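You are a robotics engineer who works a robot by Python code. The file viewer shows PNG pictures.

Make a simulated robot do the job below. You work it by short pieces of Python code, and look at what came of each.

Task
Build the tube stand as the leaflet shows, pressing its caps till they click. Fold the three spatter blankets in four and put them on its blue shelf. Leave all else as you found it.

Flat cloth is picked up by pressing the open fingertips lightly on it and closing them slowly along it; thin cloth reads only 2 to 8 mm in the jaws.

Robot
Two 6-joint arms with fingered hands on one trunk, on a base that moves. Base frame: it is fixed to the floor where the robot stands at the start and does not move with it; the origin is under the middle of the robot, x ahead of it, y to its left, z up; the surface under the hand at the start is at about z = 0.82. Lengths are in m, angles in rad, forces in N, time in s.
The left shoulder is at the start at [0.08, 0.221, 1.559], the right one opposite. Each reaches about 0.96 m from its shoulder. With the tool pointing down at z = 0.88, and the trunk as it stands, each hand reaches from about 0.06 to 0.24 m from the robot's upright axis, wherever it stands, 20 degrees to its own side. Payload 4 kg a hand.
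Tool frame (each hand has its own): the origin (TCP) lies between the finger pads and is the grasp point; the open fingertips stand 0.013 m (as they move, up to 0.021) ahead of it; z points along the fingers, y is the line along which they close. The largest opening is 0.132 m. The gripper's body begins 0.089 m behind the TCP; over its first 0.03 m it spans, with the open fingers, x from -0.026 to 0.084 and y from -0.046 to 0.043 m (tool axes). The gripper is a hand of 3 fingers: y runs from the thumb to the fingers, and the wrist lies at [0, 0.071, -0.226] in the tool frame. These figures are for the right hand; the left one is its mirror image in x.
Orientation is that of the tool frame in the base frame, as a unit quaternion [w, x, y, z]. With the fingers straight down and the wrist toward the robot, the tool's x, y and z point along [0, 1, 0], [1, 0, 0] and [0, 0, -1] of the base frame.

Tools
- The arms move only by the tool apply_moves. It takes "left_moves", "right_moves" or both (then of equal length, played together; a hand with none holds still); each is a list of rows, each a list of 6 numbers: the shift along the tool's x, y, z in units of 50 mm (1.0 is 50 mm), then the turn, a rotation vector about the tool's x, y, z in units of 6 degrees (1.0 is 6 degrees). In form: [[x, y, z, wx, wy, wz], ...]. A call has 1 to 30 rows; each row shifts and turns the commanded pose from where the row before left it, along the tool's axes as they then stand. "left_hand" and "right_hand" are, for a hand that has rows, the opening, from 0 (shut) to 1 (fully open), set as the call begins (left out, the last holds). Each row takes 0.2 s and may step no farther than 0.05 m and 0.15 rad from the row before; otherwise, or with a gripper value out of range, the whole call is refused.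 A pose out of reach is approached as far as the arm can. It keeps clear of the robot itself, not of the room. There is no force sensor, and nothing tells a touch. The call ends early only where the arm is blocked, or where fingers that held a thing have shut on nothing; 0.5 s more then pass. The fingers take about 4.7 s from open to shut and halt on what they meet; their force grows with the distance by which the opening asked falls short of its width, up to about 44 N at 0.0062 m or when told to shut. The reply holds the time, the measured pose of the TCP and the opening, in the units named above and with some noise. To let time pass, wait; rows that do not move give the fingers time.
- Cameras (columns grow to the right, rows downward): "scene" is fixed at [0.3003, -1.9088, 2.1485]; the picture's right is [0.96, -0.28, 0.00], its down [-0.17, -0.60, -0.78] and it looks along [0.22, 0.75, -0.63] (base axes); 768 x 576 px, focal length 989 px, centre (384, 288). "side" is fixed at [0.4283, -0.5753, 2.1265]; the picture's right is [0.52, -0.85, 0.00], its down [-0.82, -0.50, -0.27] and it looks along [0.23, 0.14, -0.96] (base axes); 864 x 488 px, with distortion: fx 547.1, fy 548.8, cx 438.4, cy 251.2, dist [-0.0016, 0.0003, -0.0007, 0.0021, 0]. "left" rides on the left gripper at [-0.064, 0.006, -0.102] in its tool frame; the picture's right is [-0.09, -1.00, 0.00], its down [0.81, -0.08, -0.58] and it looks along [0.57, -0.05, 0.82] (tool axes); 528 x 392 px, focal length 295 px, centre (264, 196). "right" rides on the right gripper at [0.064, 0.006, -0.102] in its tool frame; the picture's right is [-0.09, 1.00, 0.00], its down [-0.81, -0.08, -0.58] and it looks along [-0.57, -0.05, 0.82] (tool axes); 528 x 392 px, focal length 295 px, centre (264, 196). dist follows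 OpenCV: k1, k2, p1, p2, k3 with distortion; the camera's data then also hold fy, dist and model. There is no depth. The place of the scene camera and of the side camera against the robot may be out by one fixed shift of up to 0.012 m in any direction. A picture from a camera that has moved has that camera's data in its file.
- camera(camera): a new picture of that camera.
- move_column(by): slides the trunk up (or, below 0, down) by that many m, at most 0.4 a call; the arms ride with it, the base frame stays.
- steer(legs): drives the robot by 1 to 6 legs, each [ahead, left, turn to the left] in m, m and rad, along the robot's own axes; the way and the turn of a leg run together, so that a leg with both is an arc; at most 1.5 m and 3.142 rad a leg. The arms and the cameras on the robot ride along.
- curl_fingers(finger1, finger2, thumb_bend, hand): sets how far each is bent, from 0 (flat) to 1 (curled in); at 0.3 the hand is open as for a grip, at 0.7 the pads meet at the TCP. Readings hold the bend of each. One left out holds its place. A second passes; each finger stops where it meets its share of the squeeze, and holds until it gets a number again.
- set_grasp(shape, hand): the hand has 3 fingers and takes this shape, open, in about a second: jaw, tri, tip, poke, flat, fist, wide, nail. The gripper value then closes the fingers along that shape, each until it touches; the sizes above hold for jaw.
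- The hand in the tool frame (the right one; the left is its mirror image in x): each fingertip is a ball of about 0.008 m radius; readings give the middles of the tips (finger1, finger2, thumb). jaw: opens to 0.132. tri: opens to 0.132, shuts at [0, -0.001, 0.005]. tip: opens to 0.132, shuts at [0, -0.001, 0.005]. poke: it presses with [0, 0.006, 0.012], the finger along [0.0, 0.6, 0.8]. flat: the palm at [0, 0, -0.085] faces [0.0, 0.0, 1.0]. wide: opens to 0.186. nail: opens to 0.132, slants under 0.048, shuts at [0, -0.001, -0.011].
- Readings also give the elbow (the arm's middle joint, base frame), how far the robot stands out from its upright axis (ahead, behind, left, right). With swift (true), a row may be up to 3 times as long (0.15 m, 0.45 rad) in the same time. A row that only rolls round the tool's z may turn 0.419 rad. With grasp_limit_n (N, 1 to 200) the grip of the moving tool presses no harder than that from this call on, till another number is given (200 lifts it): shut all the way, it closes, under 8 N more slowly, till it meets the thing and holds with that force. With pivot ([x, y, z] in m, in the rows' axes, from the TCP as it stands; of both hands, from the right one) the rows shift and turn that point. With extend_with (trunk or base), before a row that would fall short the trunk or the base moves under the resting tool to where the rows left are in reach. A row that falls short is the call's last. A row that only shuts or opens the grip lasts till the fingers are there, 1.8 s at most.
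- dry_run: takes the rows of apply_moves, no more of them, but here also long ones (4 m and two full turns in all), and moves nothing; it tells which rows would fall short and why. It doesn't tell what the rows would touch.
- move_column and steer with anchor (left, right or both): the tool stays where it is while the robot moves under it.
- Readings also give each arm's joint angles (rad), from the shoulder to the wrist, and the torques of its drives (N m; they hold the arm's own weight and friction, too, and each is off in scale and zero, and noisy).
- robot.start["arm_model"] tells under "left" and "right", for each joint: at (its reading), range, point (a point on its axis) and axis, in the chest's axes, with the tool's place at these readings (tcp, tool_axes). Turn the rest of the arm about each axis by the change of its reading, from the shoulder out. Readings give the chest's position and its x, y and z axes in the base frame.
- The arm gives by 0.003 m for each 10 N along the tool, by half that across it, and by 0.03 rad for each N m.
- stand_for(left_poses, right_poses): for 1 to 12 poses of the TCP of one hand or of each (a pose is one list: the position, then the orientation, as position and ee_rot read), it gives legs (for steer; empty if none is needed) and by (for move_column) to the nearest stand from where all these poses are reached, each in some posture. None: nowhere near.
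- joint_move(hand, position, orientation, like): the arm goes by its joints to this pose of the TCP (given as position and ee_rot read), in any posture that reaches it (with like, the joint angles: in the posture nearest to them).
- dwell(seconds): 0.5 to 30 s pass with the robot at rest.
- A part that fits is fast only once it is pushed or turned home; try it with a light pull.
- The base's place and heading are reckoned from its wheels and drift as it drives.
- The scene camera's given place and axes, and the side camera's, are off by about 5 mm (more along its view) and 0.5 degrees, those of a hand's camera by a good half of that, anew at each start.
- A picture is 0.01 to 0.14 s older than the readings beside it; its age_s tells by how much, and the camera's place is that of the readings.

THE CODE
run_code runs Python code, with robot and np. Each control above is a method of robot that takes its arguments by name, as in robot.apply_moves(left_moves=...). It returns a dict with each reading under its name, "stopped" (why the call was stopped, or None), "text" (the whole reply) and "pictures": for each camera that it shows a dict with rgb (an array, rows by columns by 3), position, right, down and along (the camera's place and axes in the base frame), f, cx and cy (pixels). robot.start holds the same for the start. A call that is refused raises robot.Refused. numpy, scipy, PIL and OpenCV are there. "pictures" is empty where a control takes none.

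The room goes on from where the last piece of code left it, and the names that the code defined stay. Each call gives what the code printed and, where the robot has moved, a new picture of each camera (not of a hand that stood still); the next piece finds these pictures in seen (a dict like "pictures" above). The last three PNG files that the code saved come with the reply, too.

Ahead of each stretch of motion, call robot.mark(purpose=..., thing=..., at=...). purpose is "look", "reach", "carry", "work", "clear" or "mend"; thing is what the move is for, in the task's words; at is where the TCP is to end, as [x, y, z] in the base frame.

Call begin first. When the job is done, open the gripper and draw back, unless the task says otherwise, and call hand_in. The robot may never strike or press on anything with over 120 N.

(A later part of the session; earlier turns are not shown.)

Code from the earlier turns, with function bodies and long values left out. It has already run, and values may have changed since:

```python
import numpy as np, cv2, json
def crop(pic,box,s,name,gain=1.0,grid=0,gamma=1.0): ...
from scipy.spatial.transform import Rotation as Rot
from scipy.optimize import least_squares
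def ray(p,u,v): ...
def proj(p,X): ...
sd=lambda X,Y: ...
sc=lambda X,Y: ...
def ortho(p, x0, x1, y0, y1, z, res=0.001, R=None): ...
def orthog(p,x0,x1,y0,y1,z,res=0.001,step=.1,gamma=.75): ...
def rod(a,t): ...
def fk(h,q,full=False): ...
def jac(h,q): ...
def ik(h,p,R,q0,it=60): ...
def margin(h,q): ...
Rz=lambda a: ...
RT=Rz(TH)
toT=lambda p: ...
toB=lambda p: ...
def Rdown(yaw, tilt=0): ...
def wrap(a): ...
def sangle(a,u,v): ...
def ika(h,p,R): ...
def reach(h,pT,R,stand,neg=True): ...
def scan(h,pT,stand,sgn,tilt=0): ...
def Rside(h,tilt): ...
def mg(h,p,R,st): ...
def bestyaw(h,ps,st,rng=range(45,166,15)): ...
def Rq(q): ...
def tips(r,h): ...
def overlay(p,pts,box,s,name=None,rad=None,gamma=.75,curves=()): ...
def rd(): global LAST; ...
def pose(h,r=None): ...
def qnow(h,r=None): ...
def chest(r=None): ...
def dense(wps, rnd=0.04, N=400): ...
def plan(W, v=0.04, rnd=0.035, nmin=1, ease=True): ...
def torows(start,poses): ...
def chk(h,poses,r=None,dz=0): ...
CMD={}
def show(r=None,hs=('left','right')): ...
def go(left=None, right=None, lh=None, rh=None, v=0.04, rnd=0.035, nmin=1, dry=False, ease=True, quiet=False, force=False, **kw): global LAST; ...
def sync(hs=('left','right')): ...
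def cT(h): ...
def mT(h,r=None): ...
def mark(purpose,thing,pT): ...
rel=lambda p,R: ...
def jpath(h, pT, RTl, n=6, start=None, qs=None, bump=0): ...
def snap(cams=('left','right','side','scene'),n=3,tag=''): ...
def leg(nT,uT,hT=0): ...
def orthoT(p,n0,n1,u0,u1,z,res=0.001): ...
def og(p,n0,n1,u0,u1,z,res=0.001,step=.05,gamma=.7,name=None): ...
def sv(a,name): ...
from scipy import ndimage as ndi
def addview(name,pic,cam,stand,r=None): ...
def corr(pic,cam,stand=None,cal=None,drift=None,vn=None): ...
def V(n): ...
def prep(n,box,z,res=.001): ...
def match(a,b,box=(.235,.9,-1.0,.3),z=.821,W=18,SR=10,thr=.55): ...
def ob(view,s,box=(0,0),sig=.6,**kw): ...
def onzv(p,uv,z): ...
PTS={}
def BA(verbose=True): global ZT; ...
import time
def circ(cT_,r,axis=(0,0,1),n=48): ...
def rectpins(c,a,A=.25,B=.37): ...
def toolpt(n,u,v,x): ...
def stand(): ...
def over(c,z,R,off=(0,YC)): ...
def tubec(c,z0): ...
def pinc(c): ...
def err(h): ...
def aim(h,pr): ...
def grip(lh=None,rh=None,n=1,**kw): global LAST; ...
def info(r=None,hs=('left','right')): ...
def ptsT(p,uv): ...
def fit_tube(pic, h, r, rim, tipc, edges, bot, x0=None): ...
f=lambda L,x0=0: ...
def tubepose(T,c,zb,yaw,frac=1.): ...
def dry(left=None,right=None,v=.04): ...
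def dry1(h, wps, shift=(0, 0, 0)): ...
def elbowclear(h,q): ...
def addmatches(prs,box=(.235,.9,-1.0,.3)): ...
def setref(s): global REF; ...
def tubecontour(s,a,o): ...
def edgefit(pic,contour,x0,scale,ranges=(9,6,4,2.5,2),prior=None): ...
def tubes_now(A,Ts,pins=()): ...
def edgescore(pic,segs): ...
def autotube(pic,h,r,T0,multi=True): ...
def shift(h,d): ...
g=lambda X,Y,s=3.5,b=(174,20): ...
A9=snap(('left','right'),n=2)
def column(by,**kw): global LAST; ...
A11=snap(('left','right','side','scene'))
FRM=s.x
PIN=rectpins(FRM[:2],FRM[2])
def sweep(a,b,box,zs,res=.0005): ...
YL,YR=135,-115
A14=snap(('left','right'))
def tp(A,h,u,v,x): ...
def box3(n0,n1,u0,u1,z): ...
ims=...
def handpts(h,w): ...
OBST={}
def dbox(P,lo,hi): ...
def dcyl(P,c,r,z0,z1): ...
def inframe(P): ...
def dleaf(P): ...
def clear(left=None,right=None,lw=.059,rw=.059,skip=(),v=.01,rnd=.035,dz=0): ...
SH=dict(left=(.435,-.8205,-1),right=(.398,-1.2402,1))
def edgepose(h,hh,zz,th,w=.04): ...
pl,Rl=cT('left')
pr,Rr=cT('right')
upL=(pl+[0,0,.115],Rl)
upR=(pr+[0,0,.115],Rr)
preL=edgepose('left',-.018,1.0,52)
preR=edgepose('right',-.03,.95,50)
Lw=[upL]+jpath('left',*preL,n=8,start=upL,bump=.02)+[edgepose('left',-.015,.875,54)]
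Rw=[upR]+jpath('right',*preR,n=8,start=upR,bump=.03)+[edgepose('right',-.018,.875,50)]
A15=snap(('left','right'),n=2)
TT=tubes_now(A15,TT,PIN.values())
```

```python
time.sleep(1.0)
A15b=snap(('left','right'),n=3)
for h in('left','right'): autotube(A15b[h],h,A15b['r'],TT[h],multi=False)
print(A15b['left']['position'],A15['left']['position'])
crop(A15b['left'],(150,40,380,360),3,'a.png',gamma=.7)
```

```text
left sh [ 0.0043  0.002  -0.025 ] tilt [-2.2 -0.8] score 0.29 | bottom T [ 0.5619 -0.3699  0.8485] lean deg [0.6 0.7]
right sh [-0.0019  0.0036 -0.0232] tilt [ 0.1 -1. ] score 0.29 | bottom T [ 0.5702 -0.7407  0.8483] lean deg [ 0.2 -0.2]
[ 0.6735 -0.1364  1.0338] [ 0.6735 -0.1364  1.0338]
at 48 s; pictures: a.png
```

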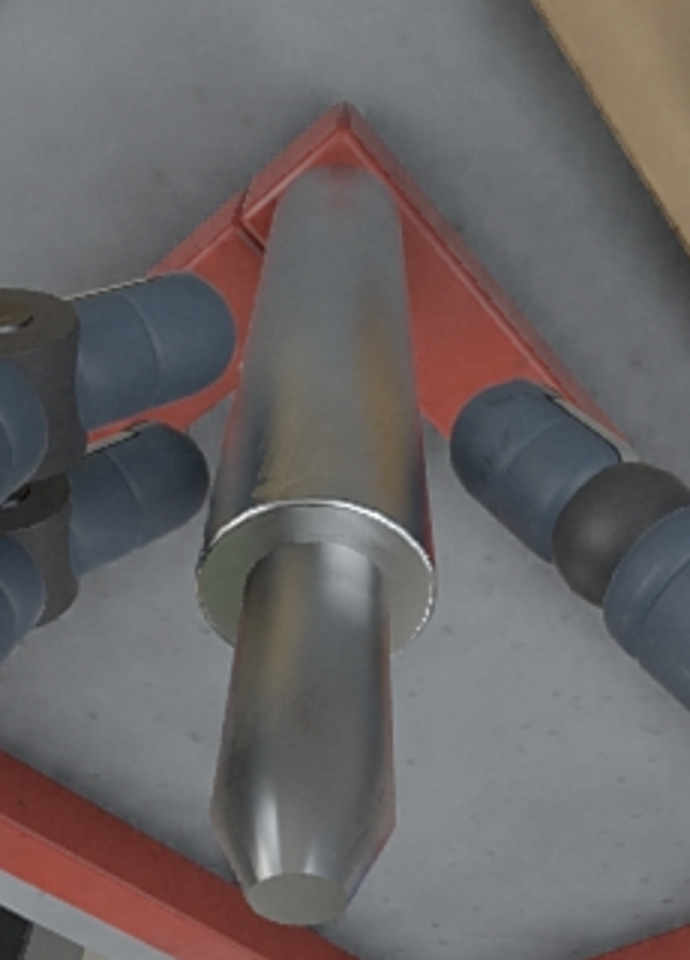

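```python
pl,Rl=cT('left'); pr,Rr=cT('right')
upL=(pl+[0,0,.11],Rl); upR=(pr+[0,0,.11],Rr)
Lw=[upL]+jpath('left',*preL,n=8,start=upL,bump=.02)+[edgepose('left',-.016,.868,54)]
Rw=[upR]+jpath('right',*preR,n=8,start=upR,bump=.03)+[edgepose('right',-.02,.868,48)]
clear(Lw,Rw,.043,.043)
mark('reach','blue shelf',Lw[-1][0])
r=go(Lw,Rw,v=.045,rnd=.025)
A16=snap(); info()
```

```text
left margin 0.03 jump 0.03 elbow 0.254 {'table': (37.9, 0.99, 0.0), 'tubes': (22.0, 0.99, 28.0), 'frame': (26.9, 0.99, 4.0), 'shelf': (9.9, 0.99, 0.0)}
right margin 0.29 jump 0.04 elbow 0.306 {'table': (37.8, 0.99, 0.0), 'shelf': (14.2, 0.99, 0.0)}
hand-hand 259
left rows 36 margin 0.04 jump 0.12 q [-0.68  0.27  1.3  -0.05 -1.62 -0.89]
right rows 36 margin 0.29 jump 0.17 q [ 0.93  0.56  0.83  0.02 -1.42 -2.5 ]
left T[ 0.4344 -0.825   0.889 ] w0.0439 err(mm) [-0.6  0.2  1. ] rot(deg) [-0.3 -0.  -0.2]
right T[ 0.398  -1.242   0.8912] w0.0443 err(mm) [ 0.  -0.3  1.2] rot(deg) [-0.1  0.1 -0. ]
left tips [[-0.012, 0.0302, 0.0045], [0.0116, 0.0302, 0.0053], [-0.0002, -0.0326, 0.0039]] tq [0.43, 9.63, -0.77, 4.53, 0.06, -0.07, -0.08]
right tips [[0.0118, 0.0306, 0.0047], [-0.0112, 0.0301, 0.005], [-0.001, -0.0305, 0.004]] tq [-0.15, 22.36, 0.63, 7.01, 0.06, -0.27, -0.16]
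at 57 s; pictures: scene, right, left, side
```

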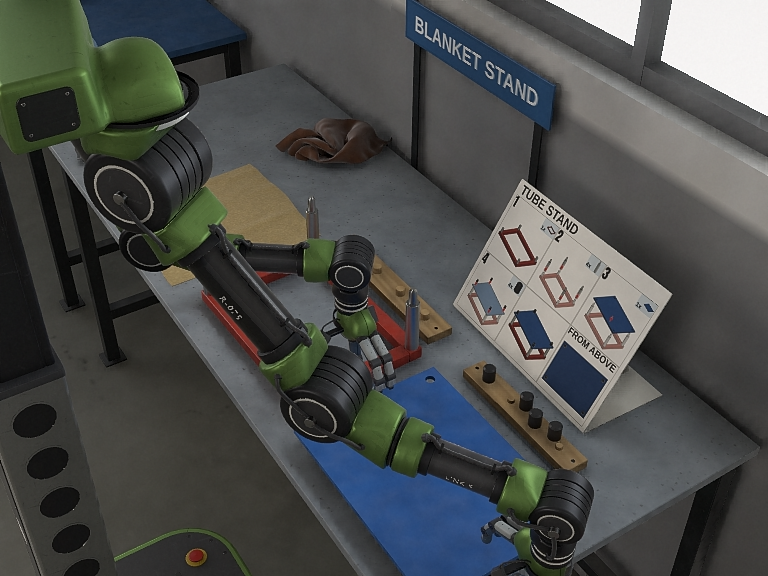

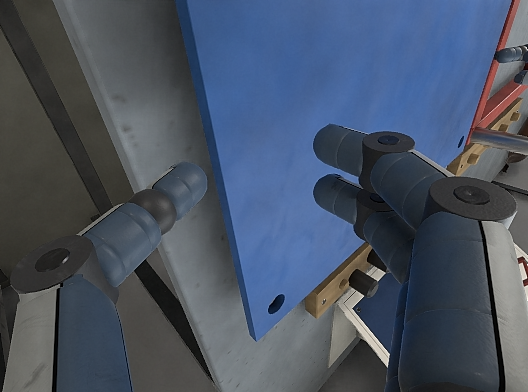

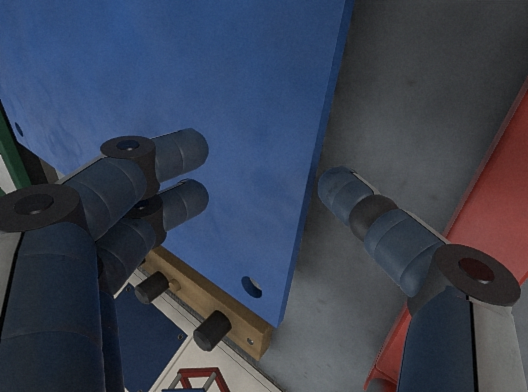

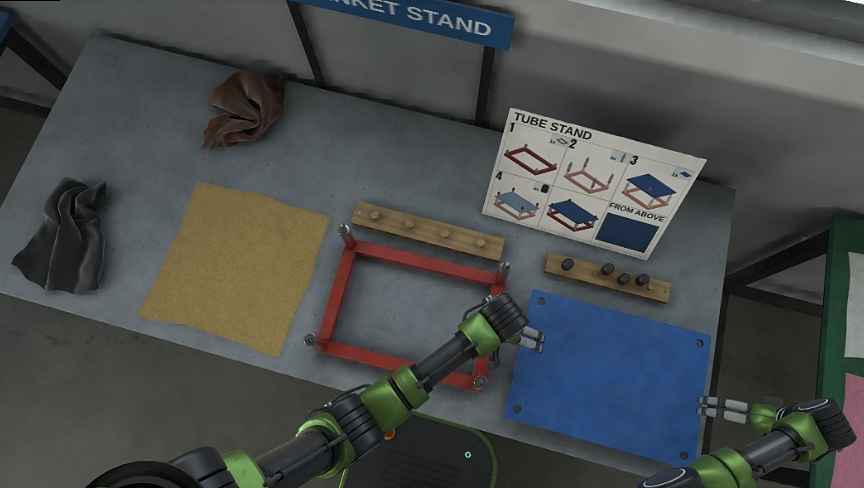

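```python
def line(a,b,n=30): return toB(np.linspace(a,b,n))
def shelfc(n0,n1,u0,u1,zt):
    out=[]
    for z in(zt,zt-.008):
        out+=[line((n0+.1,u0,z),(n1,u0,z)),line((n0+.1,u1,z),(n1,u1,z)),line((n1,u0,z),(n1,u1,z))]
    out+=[circ((n1-.025,u,zt),.009) for u in(u0+.025,u1-.025)]
    return out
cv=shelfc(.267,.567,-1.2402,-.8203,.860)+[line((.37,u,.8215),(.6,u,.8215)) for u in(-1.2402+.02,-.8203-.02)]
sv(np.vstack([overlay(corr(A16[h],h),[],(100,0,428,392),2,curves=cv,gamma=.6) for h in('left','right')]).reshape(2,784,656,3).transpose(1,0,2,3).reshape(784,1312,3),'a.png')
W_=.044
Lw=[edgepose('left',-.013,.845,54,W_),edgepose('left',.001,.836,50,W_),edgepose('left',.013,.8335,44,W_)]
Rw=[edgepose('right',-.015,.844,47,W_),edgepose('right',0,.835,45,W_),edgepose('right',.014,.8335,44,W_)]
clear(Lw,Rw,W_,W_,v=.002,rnd=.008)
for h,w in(('left',Lw),('right',Rw)):
    p,R=w[-1]; H=handpts(h,W_); P=p+H[:,:3]@R.T; print(h,p,{k:round(1000*(f(P)-H[:,3]).min(),1) for k,f in OBST.items()})
```

```text
left margin 0.39 jump 0.03 elbow 0.256 {'table': (4.4, 0.98, 0.0), 'tubes': (23.3, 0.98, 28.0), 'frame': (9.9, 0.98, 5.0), 'shelf': (4.9, 0.98, 2.0)}
right margin 0.5 jump 0.04 elbow 0.418 {'table': (4.4, 0.98, 0.0), 'shelf': (4.8, 0.98, 2.0)}
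hand-hand 275
left [ 0.435  -0.8518  0.8582] {'table': np.float64(4.4), 'wall': np.float64(472.0), 'tubes': np.float64(23.3), 'frame': np.float64(9.9), 'shelf': np.float64(4.9), 'leaflet': np.float64(267.9)}
right [ 0.398  -1.2079  0.8582] {'table': np.float64(4.4), 'wall': np.float64(509.0), 'tubes': np.float64(420.2), 'frame': np.float64(416.1), 'shelf': np.float64(4.8), 'leaflet': np.float64(326.6)}
at 57 s; pictures: a.png
```

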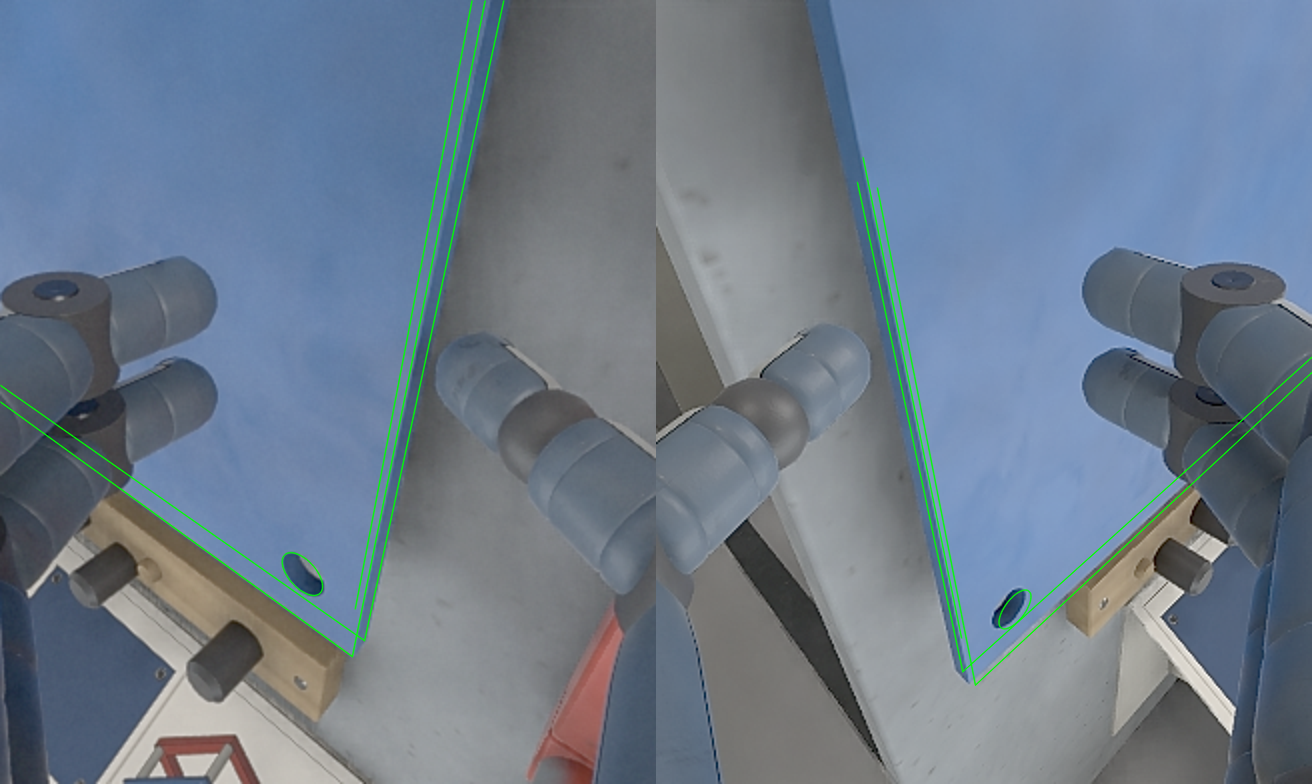

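```python
SH['right']=(.398,-1.2412,1)
Lw=[edgepose('left',-.013,.845,54,W_),edgepose('left',.001,.8355,50,W_),edgepose('left',.014,.833,44,W_)]
Rw=[edgepose('right',-.016,.843,47,W_),edgepose('right',0,.834,45,W_),edgepose('right',.015,.8325,44,W_)]
r=go(Lw,Rw,v=.012,rnd=.008)
A17=snap(); info()
```

```text
left rows 8 margin 0.41 jump 0.05 q [-0.66  0.28  1.16  0.09 -1.37 -0.93]
right rows 8 margin 0.5 jump 0.06 q [ 0.9   0.55  0.73  0.06 -1.36 -2.49]
left T[ 0.4342 -0.8525  0.8592] w0.0439 err(mm) [-0.8  0.3  1.5] rot(deg) [ 0.3 -0.1 -0. ]
right T[ 0.3984 -1.2089  0.8579] w0.0443 err(mm) [ 0.4 -1.   0.7] rot(deg) [ 0.1 -0.1  0. ]
left tips [[-0.012, 0.0302, 0.0045], [0.0116, 0.0302, 0.0053], [-0.0002, -0.0326, 0.0039]] tq [1.64, 9.89, -0.87, 4.87, 0.3, 0.2, -0.04]
right tips [[0.0118, 0.0306, 0.0047], [-0.0112, 0.0301, 0.005], [-0.001, -0.0305, 0.004]] tq [0.46, 21.85, 0.46, 7.16, 0.3, -0.33, -0.18]
at 59 s; pictures: scene, right, left, side
```

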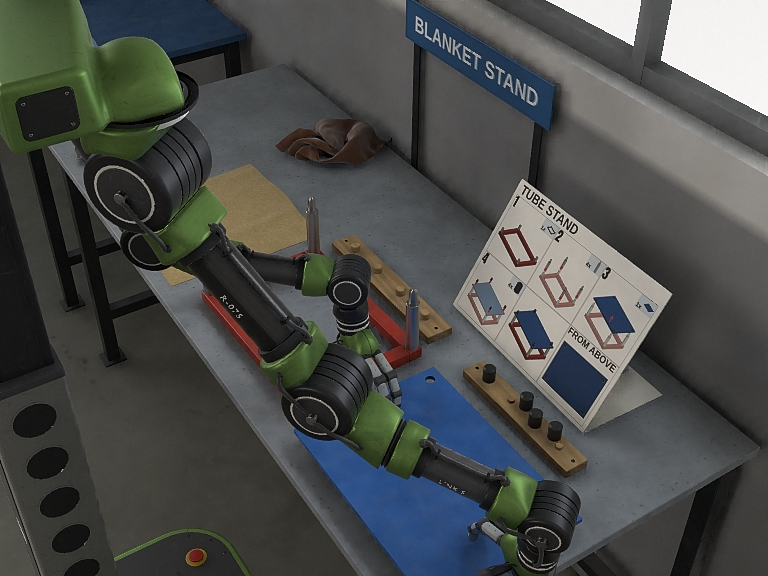

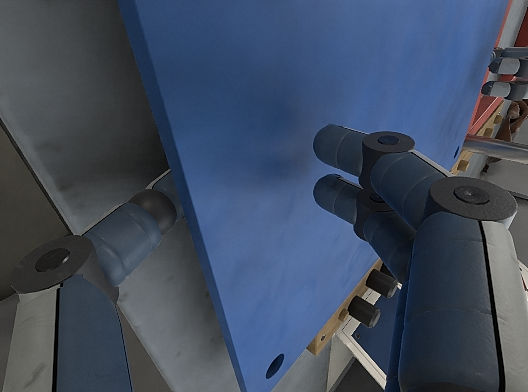

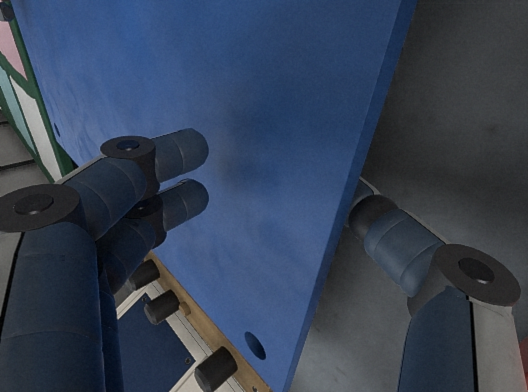

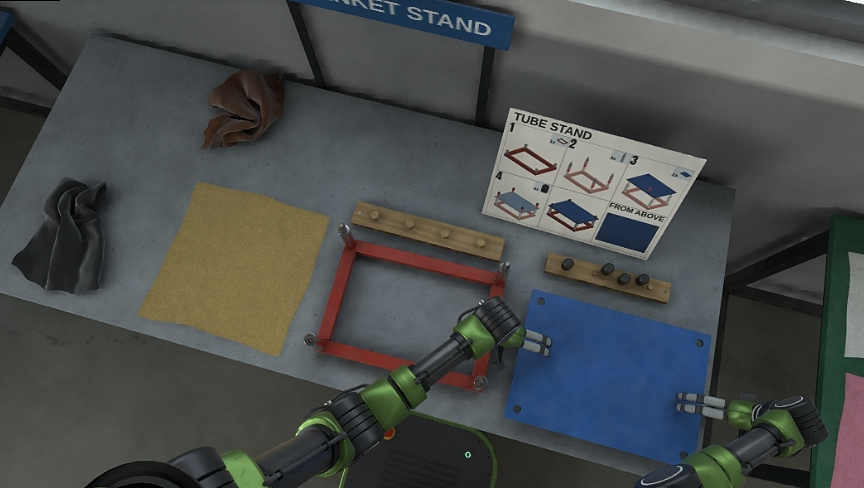

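```python
r=grip(.13,.13); info()
A18=snap()
```

```text
left T[ 0.4353 -0.8539  0.8593] w0.0308 err(mm) [ 0.3 -1.1  1.6] rot(deg) [-3.  -0.2 -0.1]
right T[ 0.3973 -1.2061  0.8593] w0.0308 err(mm) [-0.7  1.8  2.1] rot(deg) [ 3.5 -0.1 -0.1]
left tips [[-0.0115, 0.0191, 0.0034], [0.0127, 0.0188, 0.0031], [-0.0001, -0.0152, 0.0]] tq [0.32, 10.67, -1.1, 5.08, -0.19, -0.25, 0.07]
right tips [[0.0125, 0.0181, 0.0032], [-0.0122, 0.0192, 0.0032], [0.0005, -0.0151, -0.0013]] tq [-0.1, 25.6, 1.02, 8.11, -0.54, 0.38, -0.39]
at 60 s; pictures: scene, right, left, side
```

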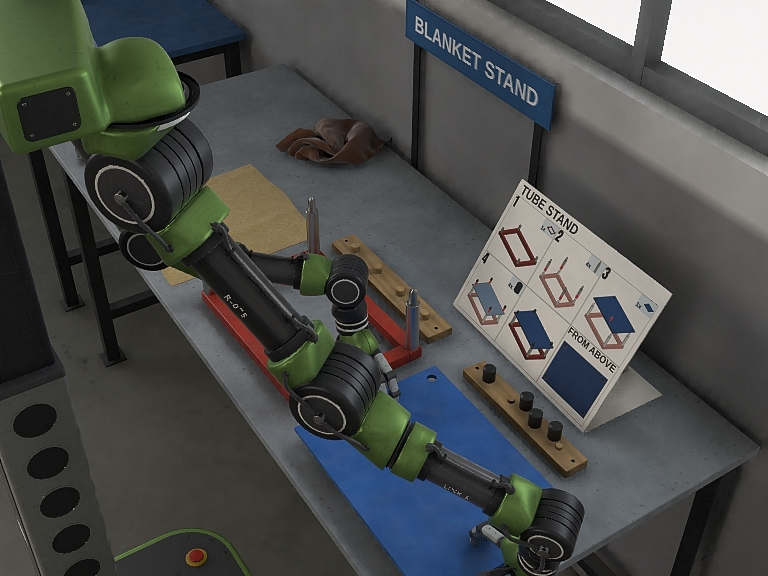

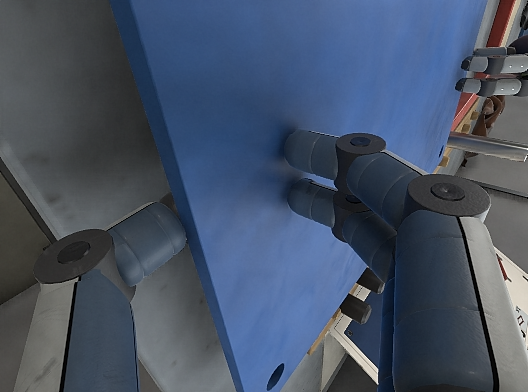

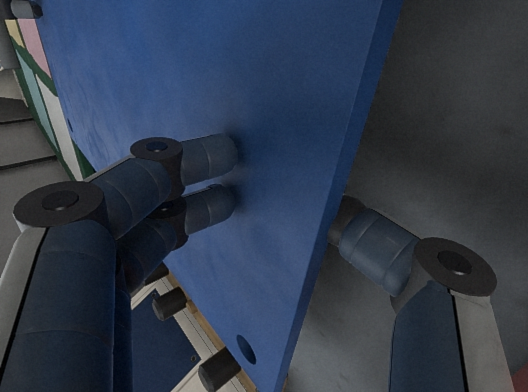

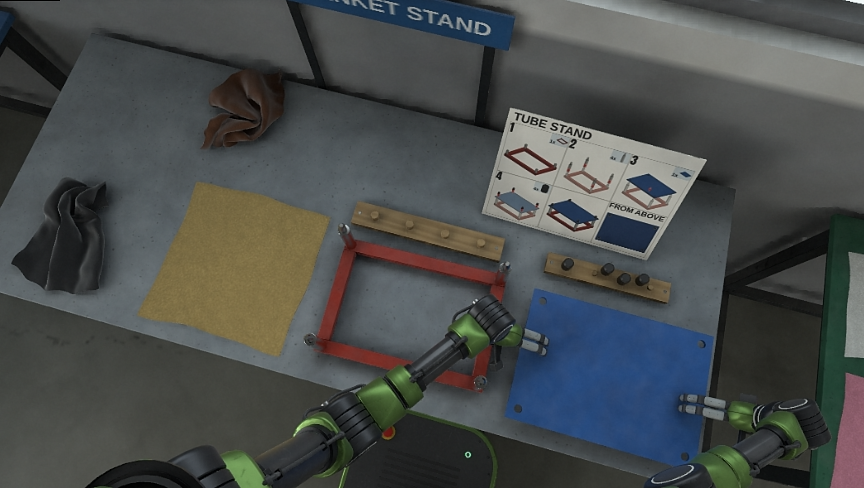

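```python
mark('carry','blue shelf',(.46,-.38,1.015))
column(.085); info()
A19=snap()
def shelfpts(x):
    R=Rot.from_rotvec(x[3:6]).as_matrix(); return lambda P:toB(np.array(P)@R.T+x[:3])
HO=dict(FL=(.125,.185),FR=(.125,-.185),NL=(-.125,.185),NR=(-.125,-.185))
def shelfcont(x,cam):
    f=shelfpts(x); t=np.linspace(0,2*np.pi,17)[:-1]; L=lambda a,b,n=16:f(np.linspace(a,b,n)); hole=lambda k:f(np.c_[HO[k][0]+.009*np.cos(t),HO[k][1]+.009*np.sin(t),0*t])
    if cam=='side': return [hole(k) for k in HO]+[L((.15,-.2,0),(.15,.2,0)),L((-.15,-.2,0),(-.15,.2,0))]
    g=1 if cam=='left' else -1
    return [hole('FL' if g>0 else 'FR'),L((-.06,g*.21,-.008),(.145,g*.21,-.008),24),L((-.06,g*.21,0),(.145,g*.21,0),24),L((.15,g*.205,0),(.15,g*.10,0),12)]
def fitmulti(pics,cont,x0,scale,ranges=(8,5,3,2),prior=None,wts=None):
    imgs={k:ndi.gaussian_filter(np.log(p['rgb'].astype(float)+12),(.7,.7,0)) for k,p in pics.items()}; x=np.array(x0,float)
    def uvn(x,k):
        U=[];N=[]
        for sg in cont(x,k):
            uv=proj(pics[k],sg); t=np.gradient(uv,axis=0); t/=np.linalg.norm(t,axis=1)[:,None]+1e-9; U.append(uv); N.append(t[:,::-1]*[1,-1])
        return np.vstack(U),np.vstack(N)
    for R0_ in ranges:
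        D={}
        for k,img in imgs.items():
            R_=R0_ if k in('left','right') else max(1.5,R0_/2.5)
            U,N=uvn(x,k); ts=np.arange(-R_-.5,R_+.51,.25); S=U[:,None]+ts[None,:,None]*N[:,None]-.5
            val=np.stack([ndi.map_coordinates(img[...,c],[S[...,1],S[...,0]],order=1,mode='nearest') for c in range(3)],-1)
            g=np.linalg.norm(val[:,4:]-val[:,:-4],axis=2); tt=ts[2:-2]; kk=(g*np.exp(-.5*(tt/R_)**2)).argmax(1); w=np.clip(g[np.arange(len(kk)),kk]/.12,0,1)
            w*=(U[:,0]>2)&(U[:,1]>2)&(U[:,0]<img.shape[1]-2)&(U[:,1]<img.shape[0]-2)
            D[k]=(U+tt[kk][:,None]*N,N,w*(1 if k in('left','right') else 2))
        def res(x):
            e=np.concatenate([((uvn(x,k)[0]-E)*N).sum(1)*w for k,(E,N,w) in D.items()])
            return e if prior is None else np.r_[e,(x-prior[0])/prior[1]]
        s=least_squares(res,x,loss='cauchy',f_scale=max(.5,R0_/4),x_scale=scale); x=s.x
    return x,{k:round(float(np.median(np.abs(((uvn(x,k)[0]-E)*N).sum(1)))),2) for k,(E,N,w) in D.items()}
def fitshelf(A,x0,cams=('left','right','side'),studs=False):
    pics={c:corr(A[c],c) for c in cams}; x,e=fitmulti(pics,shelfcont,x0,[.001]*3+[.005]*3)
    print('shelf',x[:3],np.degrees(x[3:]).round(2),e); ex=[circ((*c,.9935),.004) for c in PIN.values()] if studs else []
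    a=np.hstack([overlay(corr(A[h],h),[],(100,0,428,392),2,curves=shelfcont(x,h)+ex,gamma=.6) for h in('left','right')])
    c=proj(corr(A['side'],'side'),toB(x[:3])); bx=(int(c[0])-164,int(c[1])-105,int(c[0])+164,int(c[1])+105)
    b=overlay(corr(A['side'],'side'),[],bx,4,curves=shelfcont(x,'side'))
    sv(np.vstack([a,b]),'a.png'); return x
XS=fitshelf(A19,[.4168,-1.0305,.948,0,0,-.0025])
```

```text
left T[ 0.435  -0.8538  0.9446] w0.0307 err(mm) [-0.  -1.   1.6] rot(deg) [-3.1 -0.1 -0.1]
right T[ 0.397  -1.206   0.9442] w0.0308 err(mm) [-1.   1.9  1.7] rot(deg) [ 3.5 -0.1 -0.1]
chest 1.5843
left tips [[-0.0115, 0.0191, 0.0034], [0.0127, 0.0188, 0.0031], [-0.0001, -0.0152, 0.0]] tq [2.5, 11.12, -0.91, 5.44, -0.6, -0.63, 0.01]
right tips [[0.0125, 0.0181, 0.0032], [-0.0122, 0.0192, 0.0032], [0.0005, -0.0151, -0.0013]] tq [0.88, 27.37, 0.86, 9.51, -0.97, 0.65, -0.3]
shelf [ 0.415  -1.0305  0.9504] [ 0.23  0.01 -0.65] {'left': 0.27, 'right': 0.69, 'side': 0.26}
at 62 s; pictures: scene, right, left, side, a.png
```

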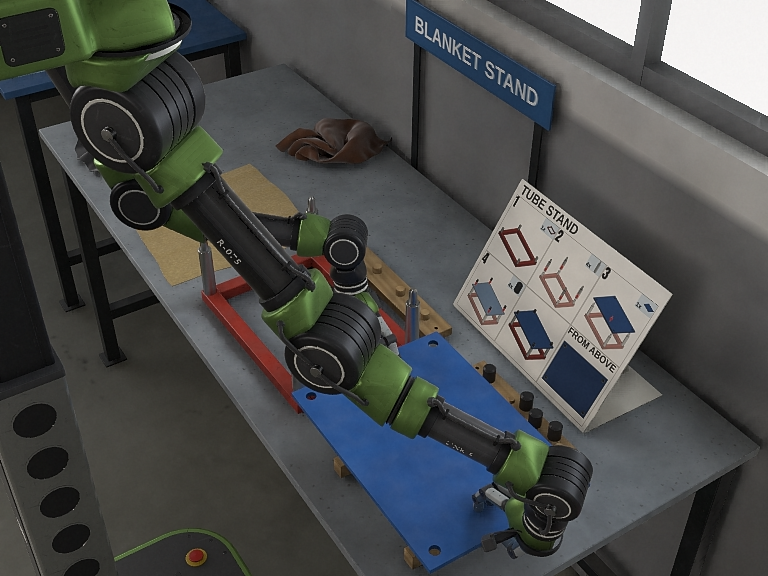

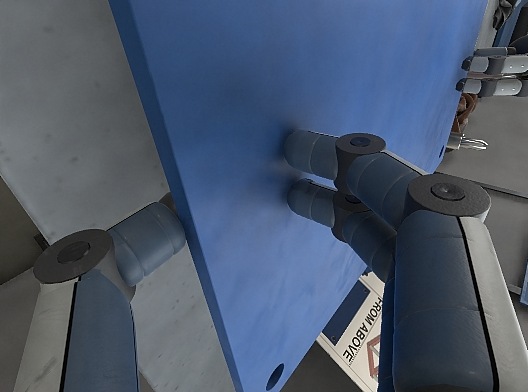

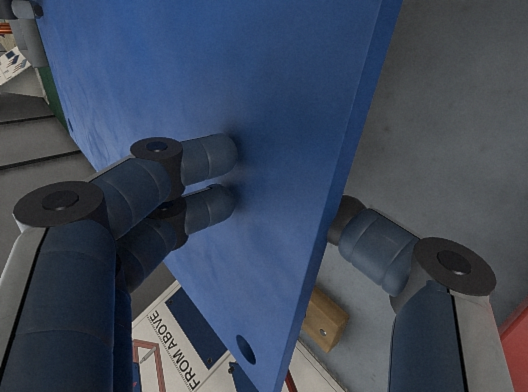

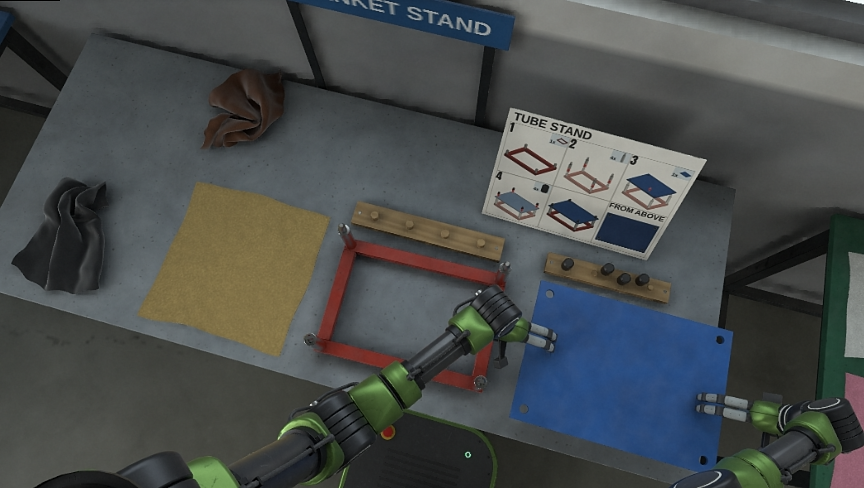

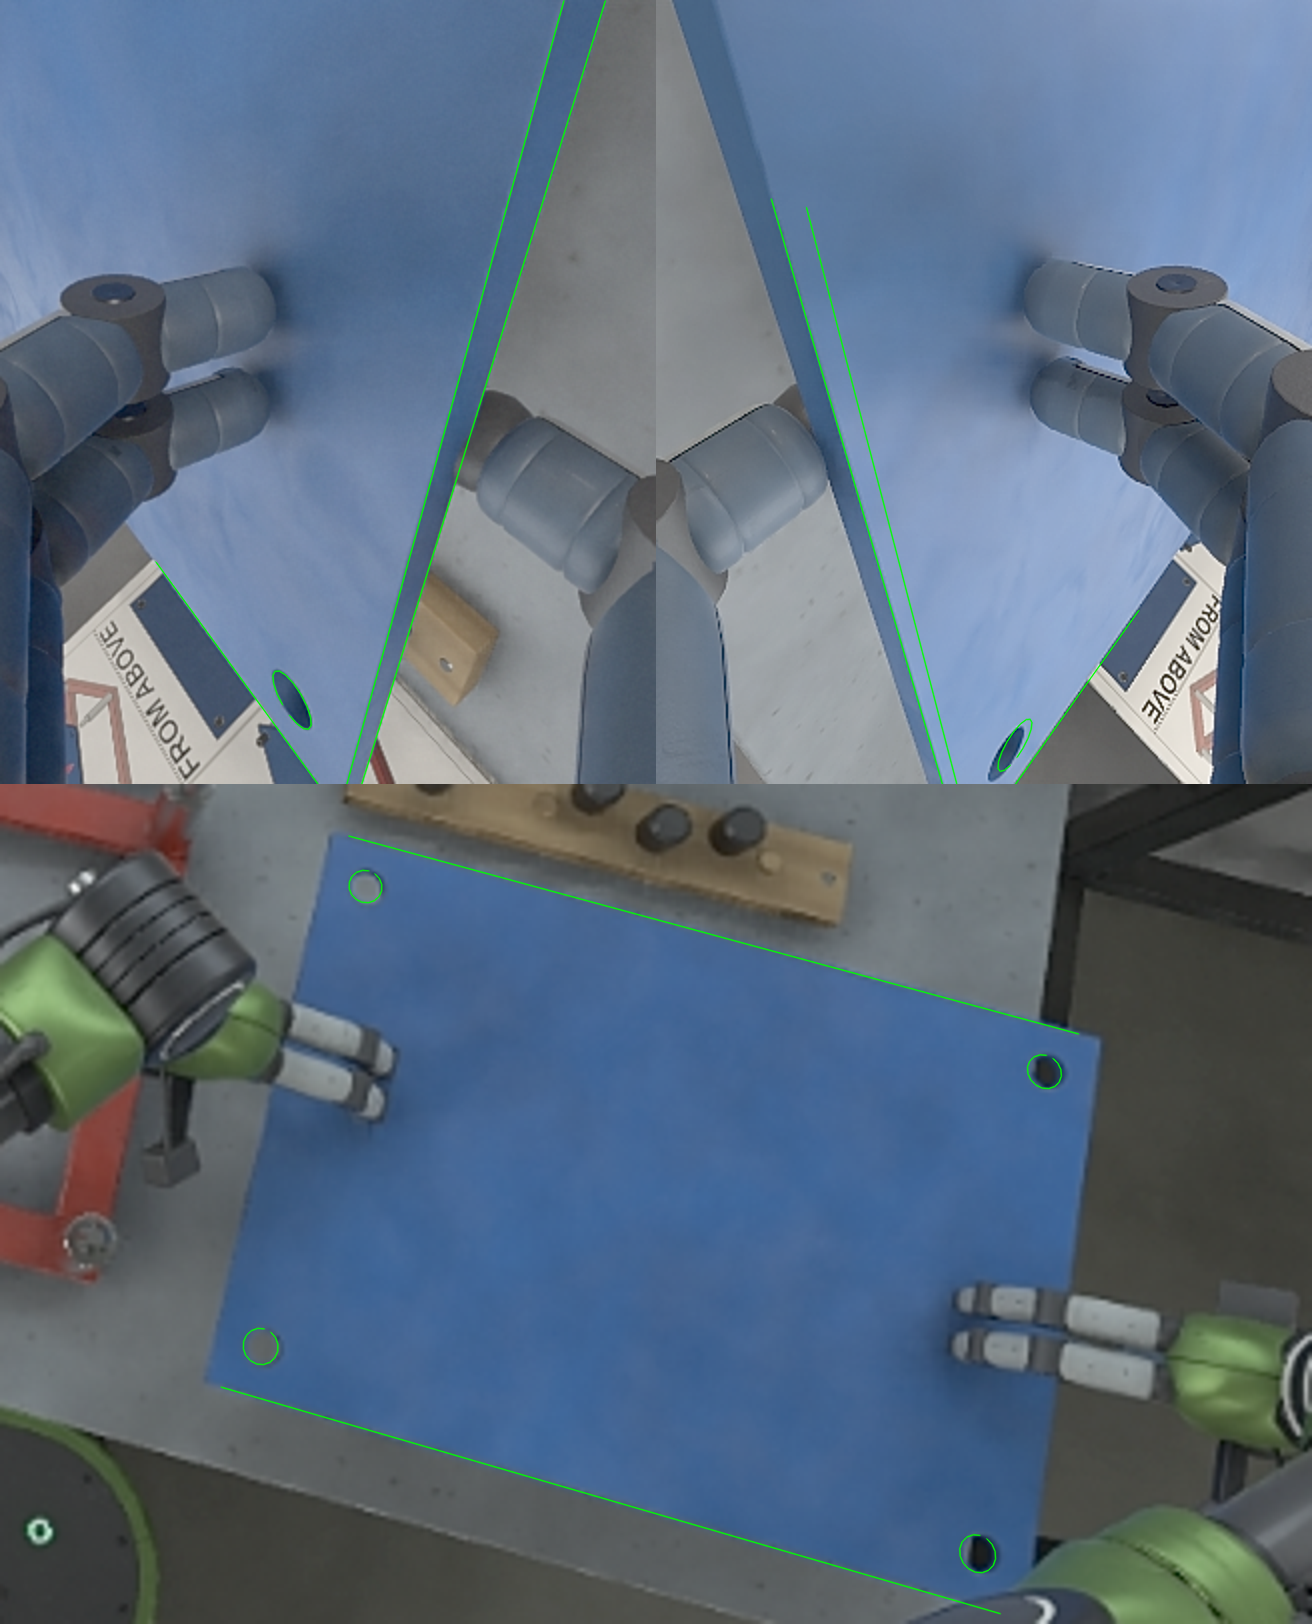

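```python
XS=fitshelf(A19,[.415,-1.0332,.9503,0,0,-.011])
def rigid(X,tgt):
    # waypoints for both hands that take the shelf from pose X to tgt
    dR=Rot.from_rotvec(tgt[3:]).as_matrix()@Rot.from_rotvec(X[3:]).as_matrix().T
    return [(np.array(tgt[:3])+dR@(cT(h)[0]-X[:3]),dR@cT(h)[1]) for h in('left','right')]
tg=[np.r_[XS[0]+.005,XS[1]+.01,1.022,0,0,XS[5]],np.r_[FRM[0],FRM[1],1.022,0,0,FRM[2]],np.r_[FRM[0],FRM[1],1.008,0,0,FRM[2]]]
ws=[rigid(XS,t) for t in tg]; Lw=[w[0] for w in ws]; Rw=[w[1] for w in ws]
clear(Lw,Rw,.025,.025,skip=('shelf',),rnd=.015)
r=go(Lw,Rw,v=.028,rnd=.015); info()
A20=snap(); XS=fitshelf(A20,tg[-1],studs=True); print(FRM,np.degrees(FRM[2]))
```

```text
shelf [ 0.4157 -1.0323  0.9466] [ 0.42 -1.25 -0.46] {'left': 0.6, 'right': 0.99, 'side': 0.24}
left margin 0.25 jump 0.05 elbow 0.227 {}
right margin 0.22 jump 0.1 elbow 0.216 {}
hand-hand 273
left rows 21 margin 0.25 jump 0.09 q [ 0.45  0.15  1.5   0.1  -1.72 -1.97]
right rows 21 margin 0.22 jump 0.16 q [-0.13 -0.01  1.7   0.1  -1.71 -1.46]
left T[ 0.4542 -0.3776  1.0041] w0.0298 err(mm) [-0.2  1.1  1.4] rot(deg) [-1.7  0.1 -0.1]
right T[ 0.4296 -0.7326  1.0086] w0.0295 err(mm) [0.8 2.1 3. ] rot(deg) [ 3.2  0.  -0.1]
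left tips [[-0.0119, 0.0181, 0.0015], [0.0121, 0.0174, 0.0024], [0.0002, -0.0178, 0.001]] tq [1.24, 10.11, -0.48, 5.75, -1.11, 0.71, -0.16]
right tips [[0.0117, 0.017, 0.0023], [-0.0124, 0.0167, 0.0019], [0.0, -0.0162, 0.001]] tq [0.68, 12.38, 0.43, 8.93, -1.44, -0.21, -0.06]
shelf [ 0.4424 -0.5578  1.0079] [-0.33  0.33  1.73] {'left': 0.46, 'right': 0.95, 'side': 0.23}
[ 0.4409 -0.5587  0.0241] 1.3783855824286466
at 67 s; pictures: scene, right, left, side, a.png
```

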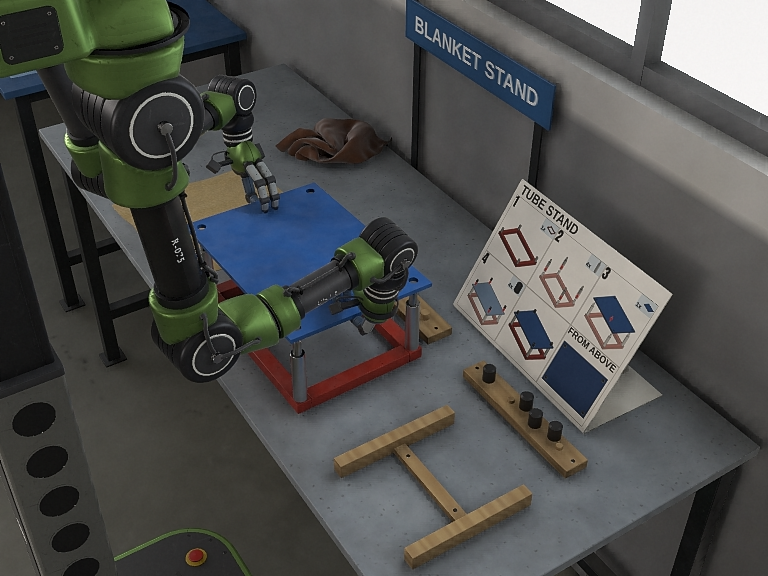

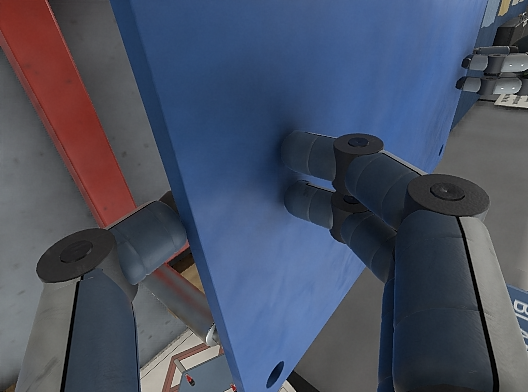

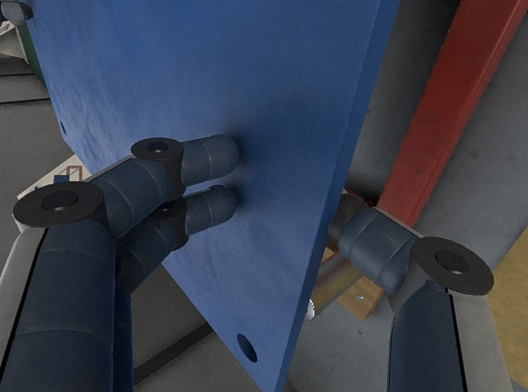

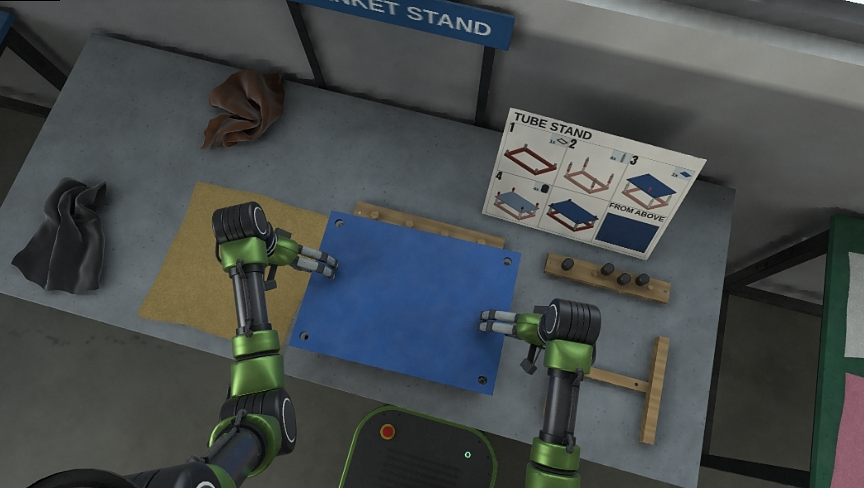

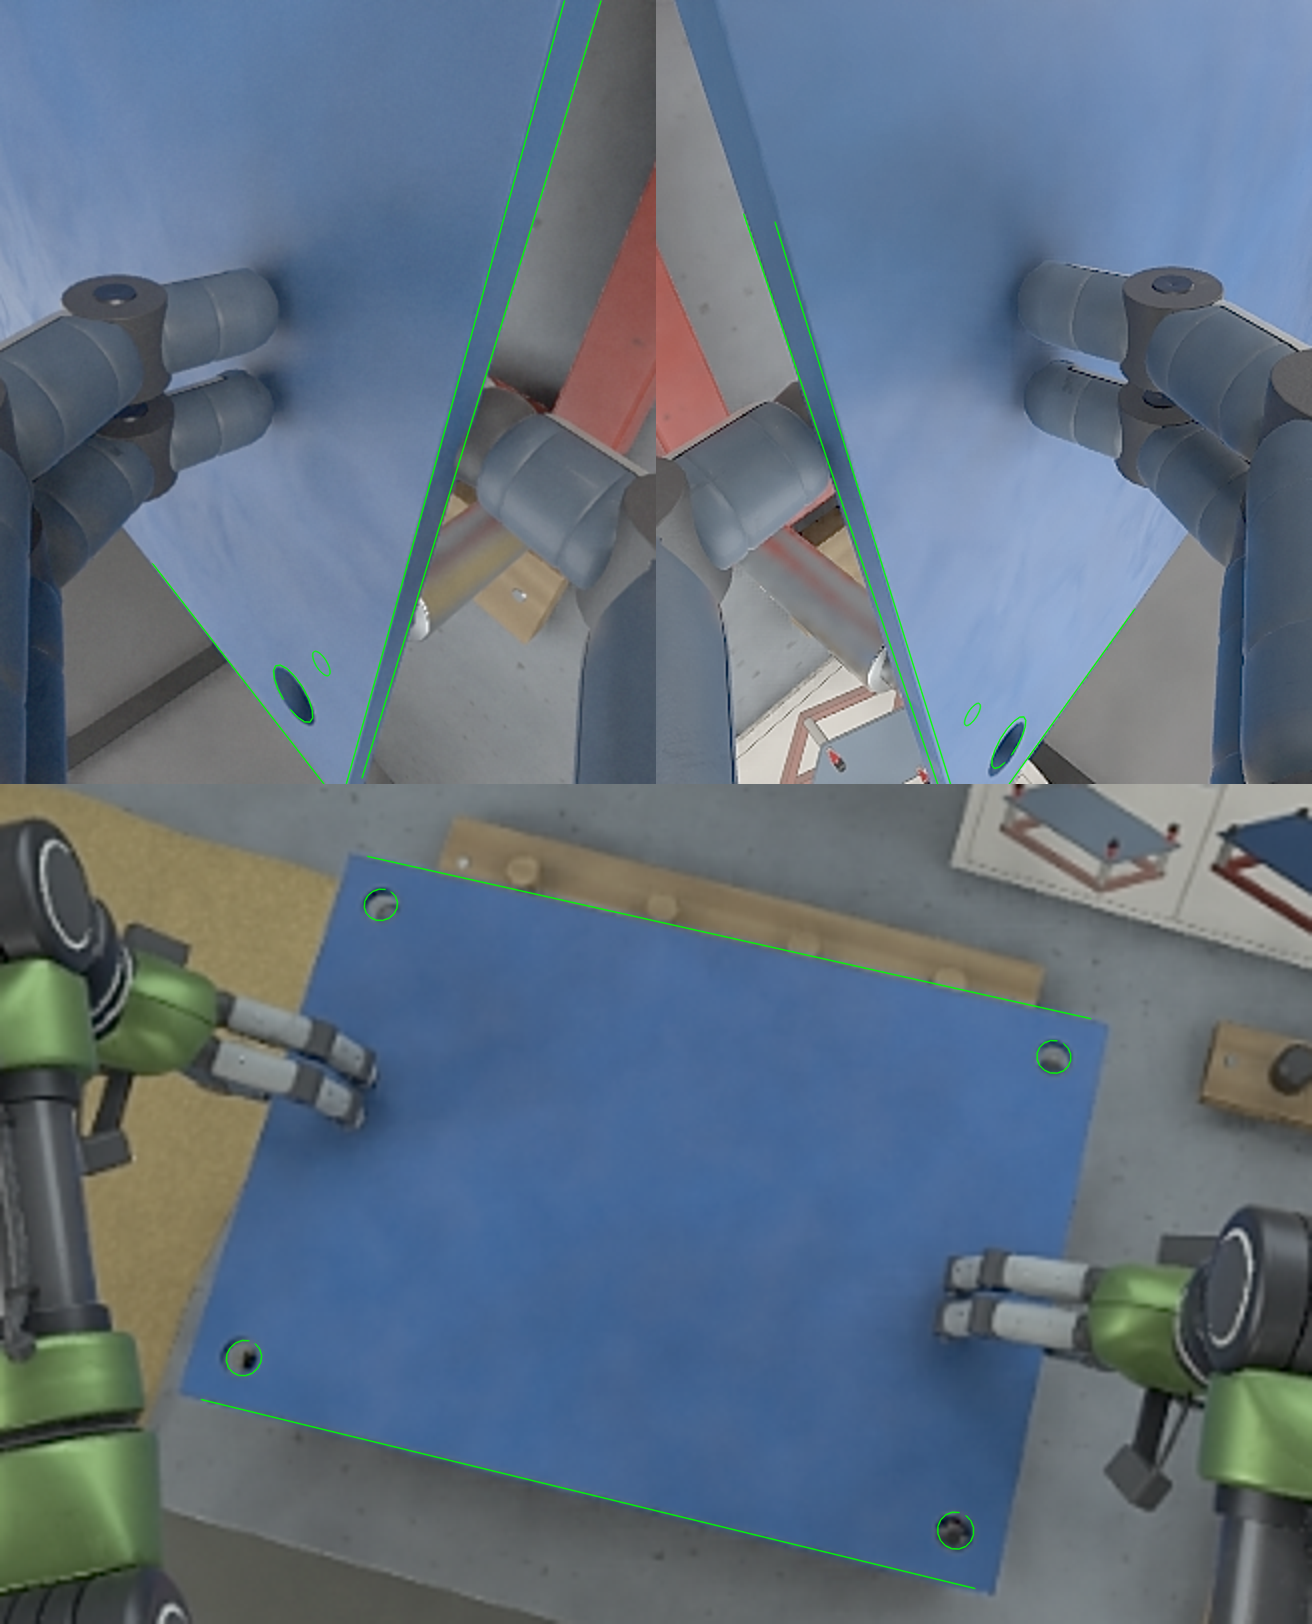

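```python
def shelfcont2(x,cam):
    f=shelfpts(x); t=np.linspace(0,2*np.pi,17)[:-1]; L=lambda a,b,n=16:f(np.linspace(a,b,n)); hole=lambda k:f(np.c_[HO[k][0]+.009*np.cos(t),HO[k][1]+.009*np.sin(t),0*t])
    if cam=='side': return [hole(k) for k in HO]+[L((.15,-.2,0),(.15,.2,0)),L((-.15,-.2,0),(-.15,.2,0)),L((.07,.21,0),(.145,.21,0),8),L((-.145,.21,0),(-.03,.21,0),8),L((.03,-.21,0),(.145,-.21,0),8),L((-.145,-.21,0),(-.06,-.21,0),8)]
    return [hole(k) for k in('FL','NL','FR')]+[L((.15,-.04,0),(.15,.2,0)),L((.08,.21,0),(.145,.21,0),8),L((-.145,.21,0),(-.03,.21,0),8),L((-.145,-.21,-.008),(-.06,-.21,-.008),8)]
pics={c:corr(A20[c],c) for c in('side','scene')}
XS2,e=fitmulti(pics,shelfcont2,XS,[.001]*3+[.005]*3); print(XS2[:3],np.degrees(XS2[3:]),e)
f=shelfpts(XS2)
for k in HO: print(k,np.round(1000*(toT(f([[*HO[k],-.008]]))[0]-[*PIN[k],.9935]),1))
ims=[]
for A,c in((A19,'side'),(A20,'side'),(A11,'scene'),(A19,'scene'),(A20,'scene')):
    p=corr(A[c],c); row=[]
    for k in HO:
        u,v=proj(p,toB([*PIN[k],.9935])).astype(int)
        row.append(overlay(p,[],(u-13,v-13,u+13,v+13),10,curves=[circ((*PIN[k],.9935),.004),circ((*PIN[k],.9585),.0135)]+([circ(toT(f([[*HO[k],0]]))[0],.009)] if A is A20 else [])))
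    ims.append(np.hstack(row))
sv(np.vstack(ims),'a.png')
```

```text
[ 0.4415 -0.5574  1.0123] [-0.6034  1.4564  1.5671] {'side': 0.24, 'scene': 0.23}
FL [-0.3  1.6  5.7]
FR [1.  1.6 9.5]
NL [-0.2  0.8 12.1]
NR [ 1.1  0.8 15.9]
at 67 s; pictures: a.png
```

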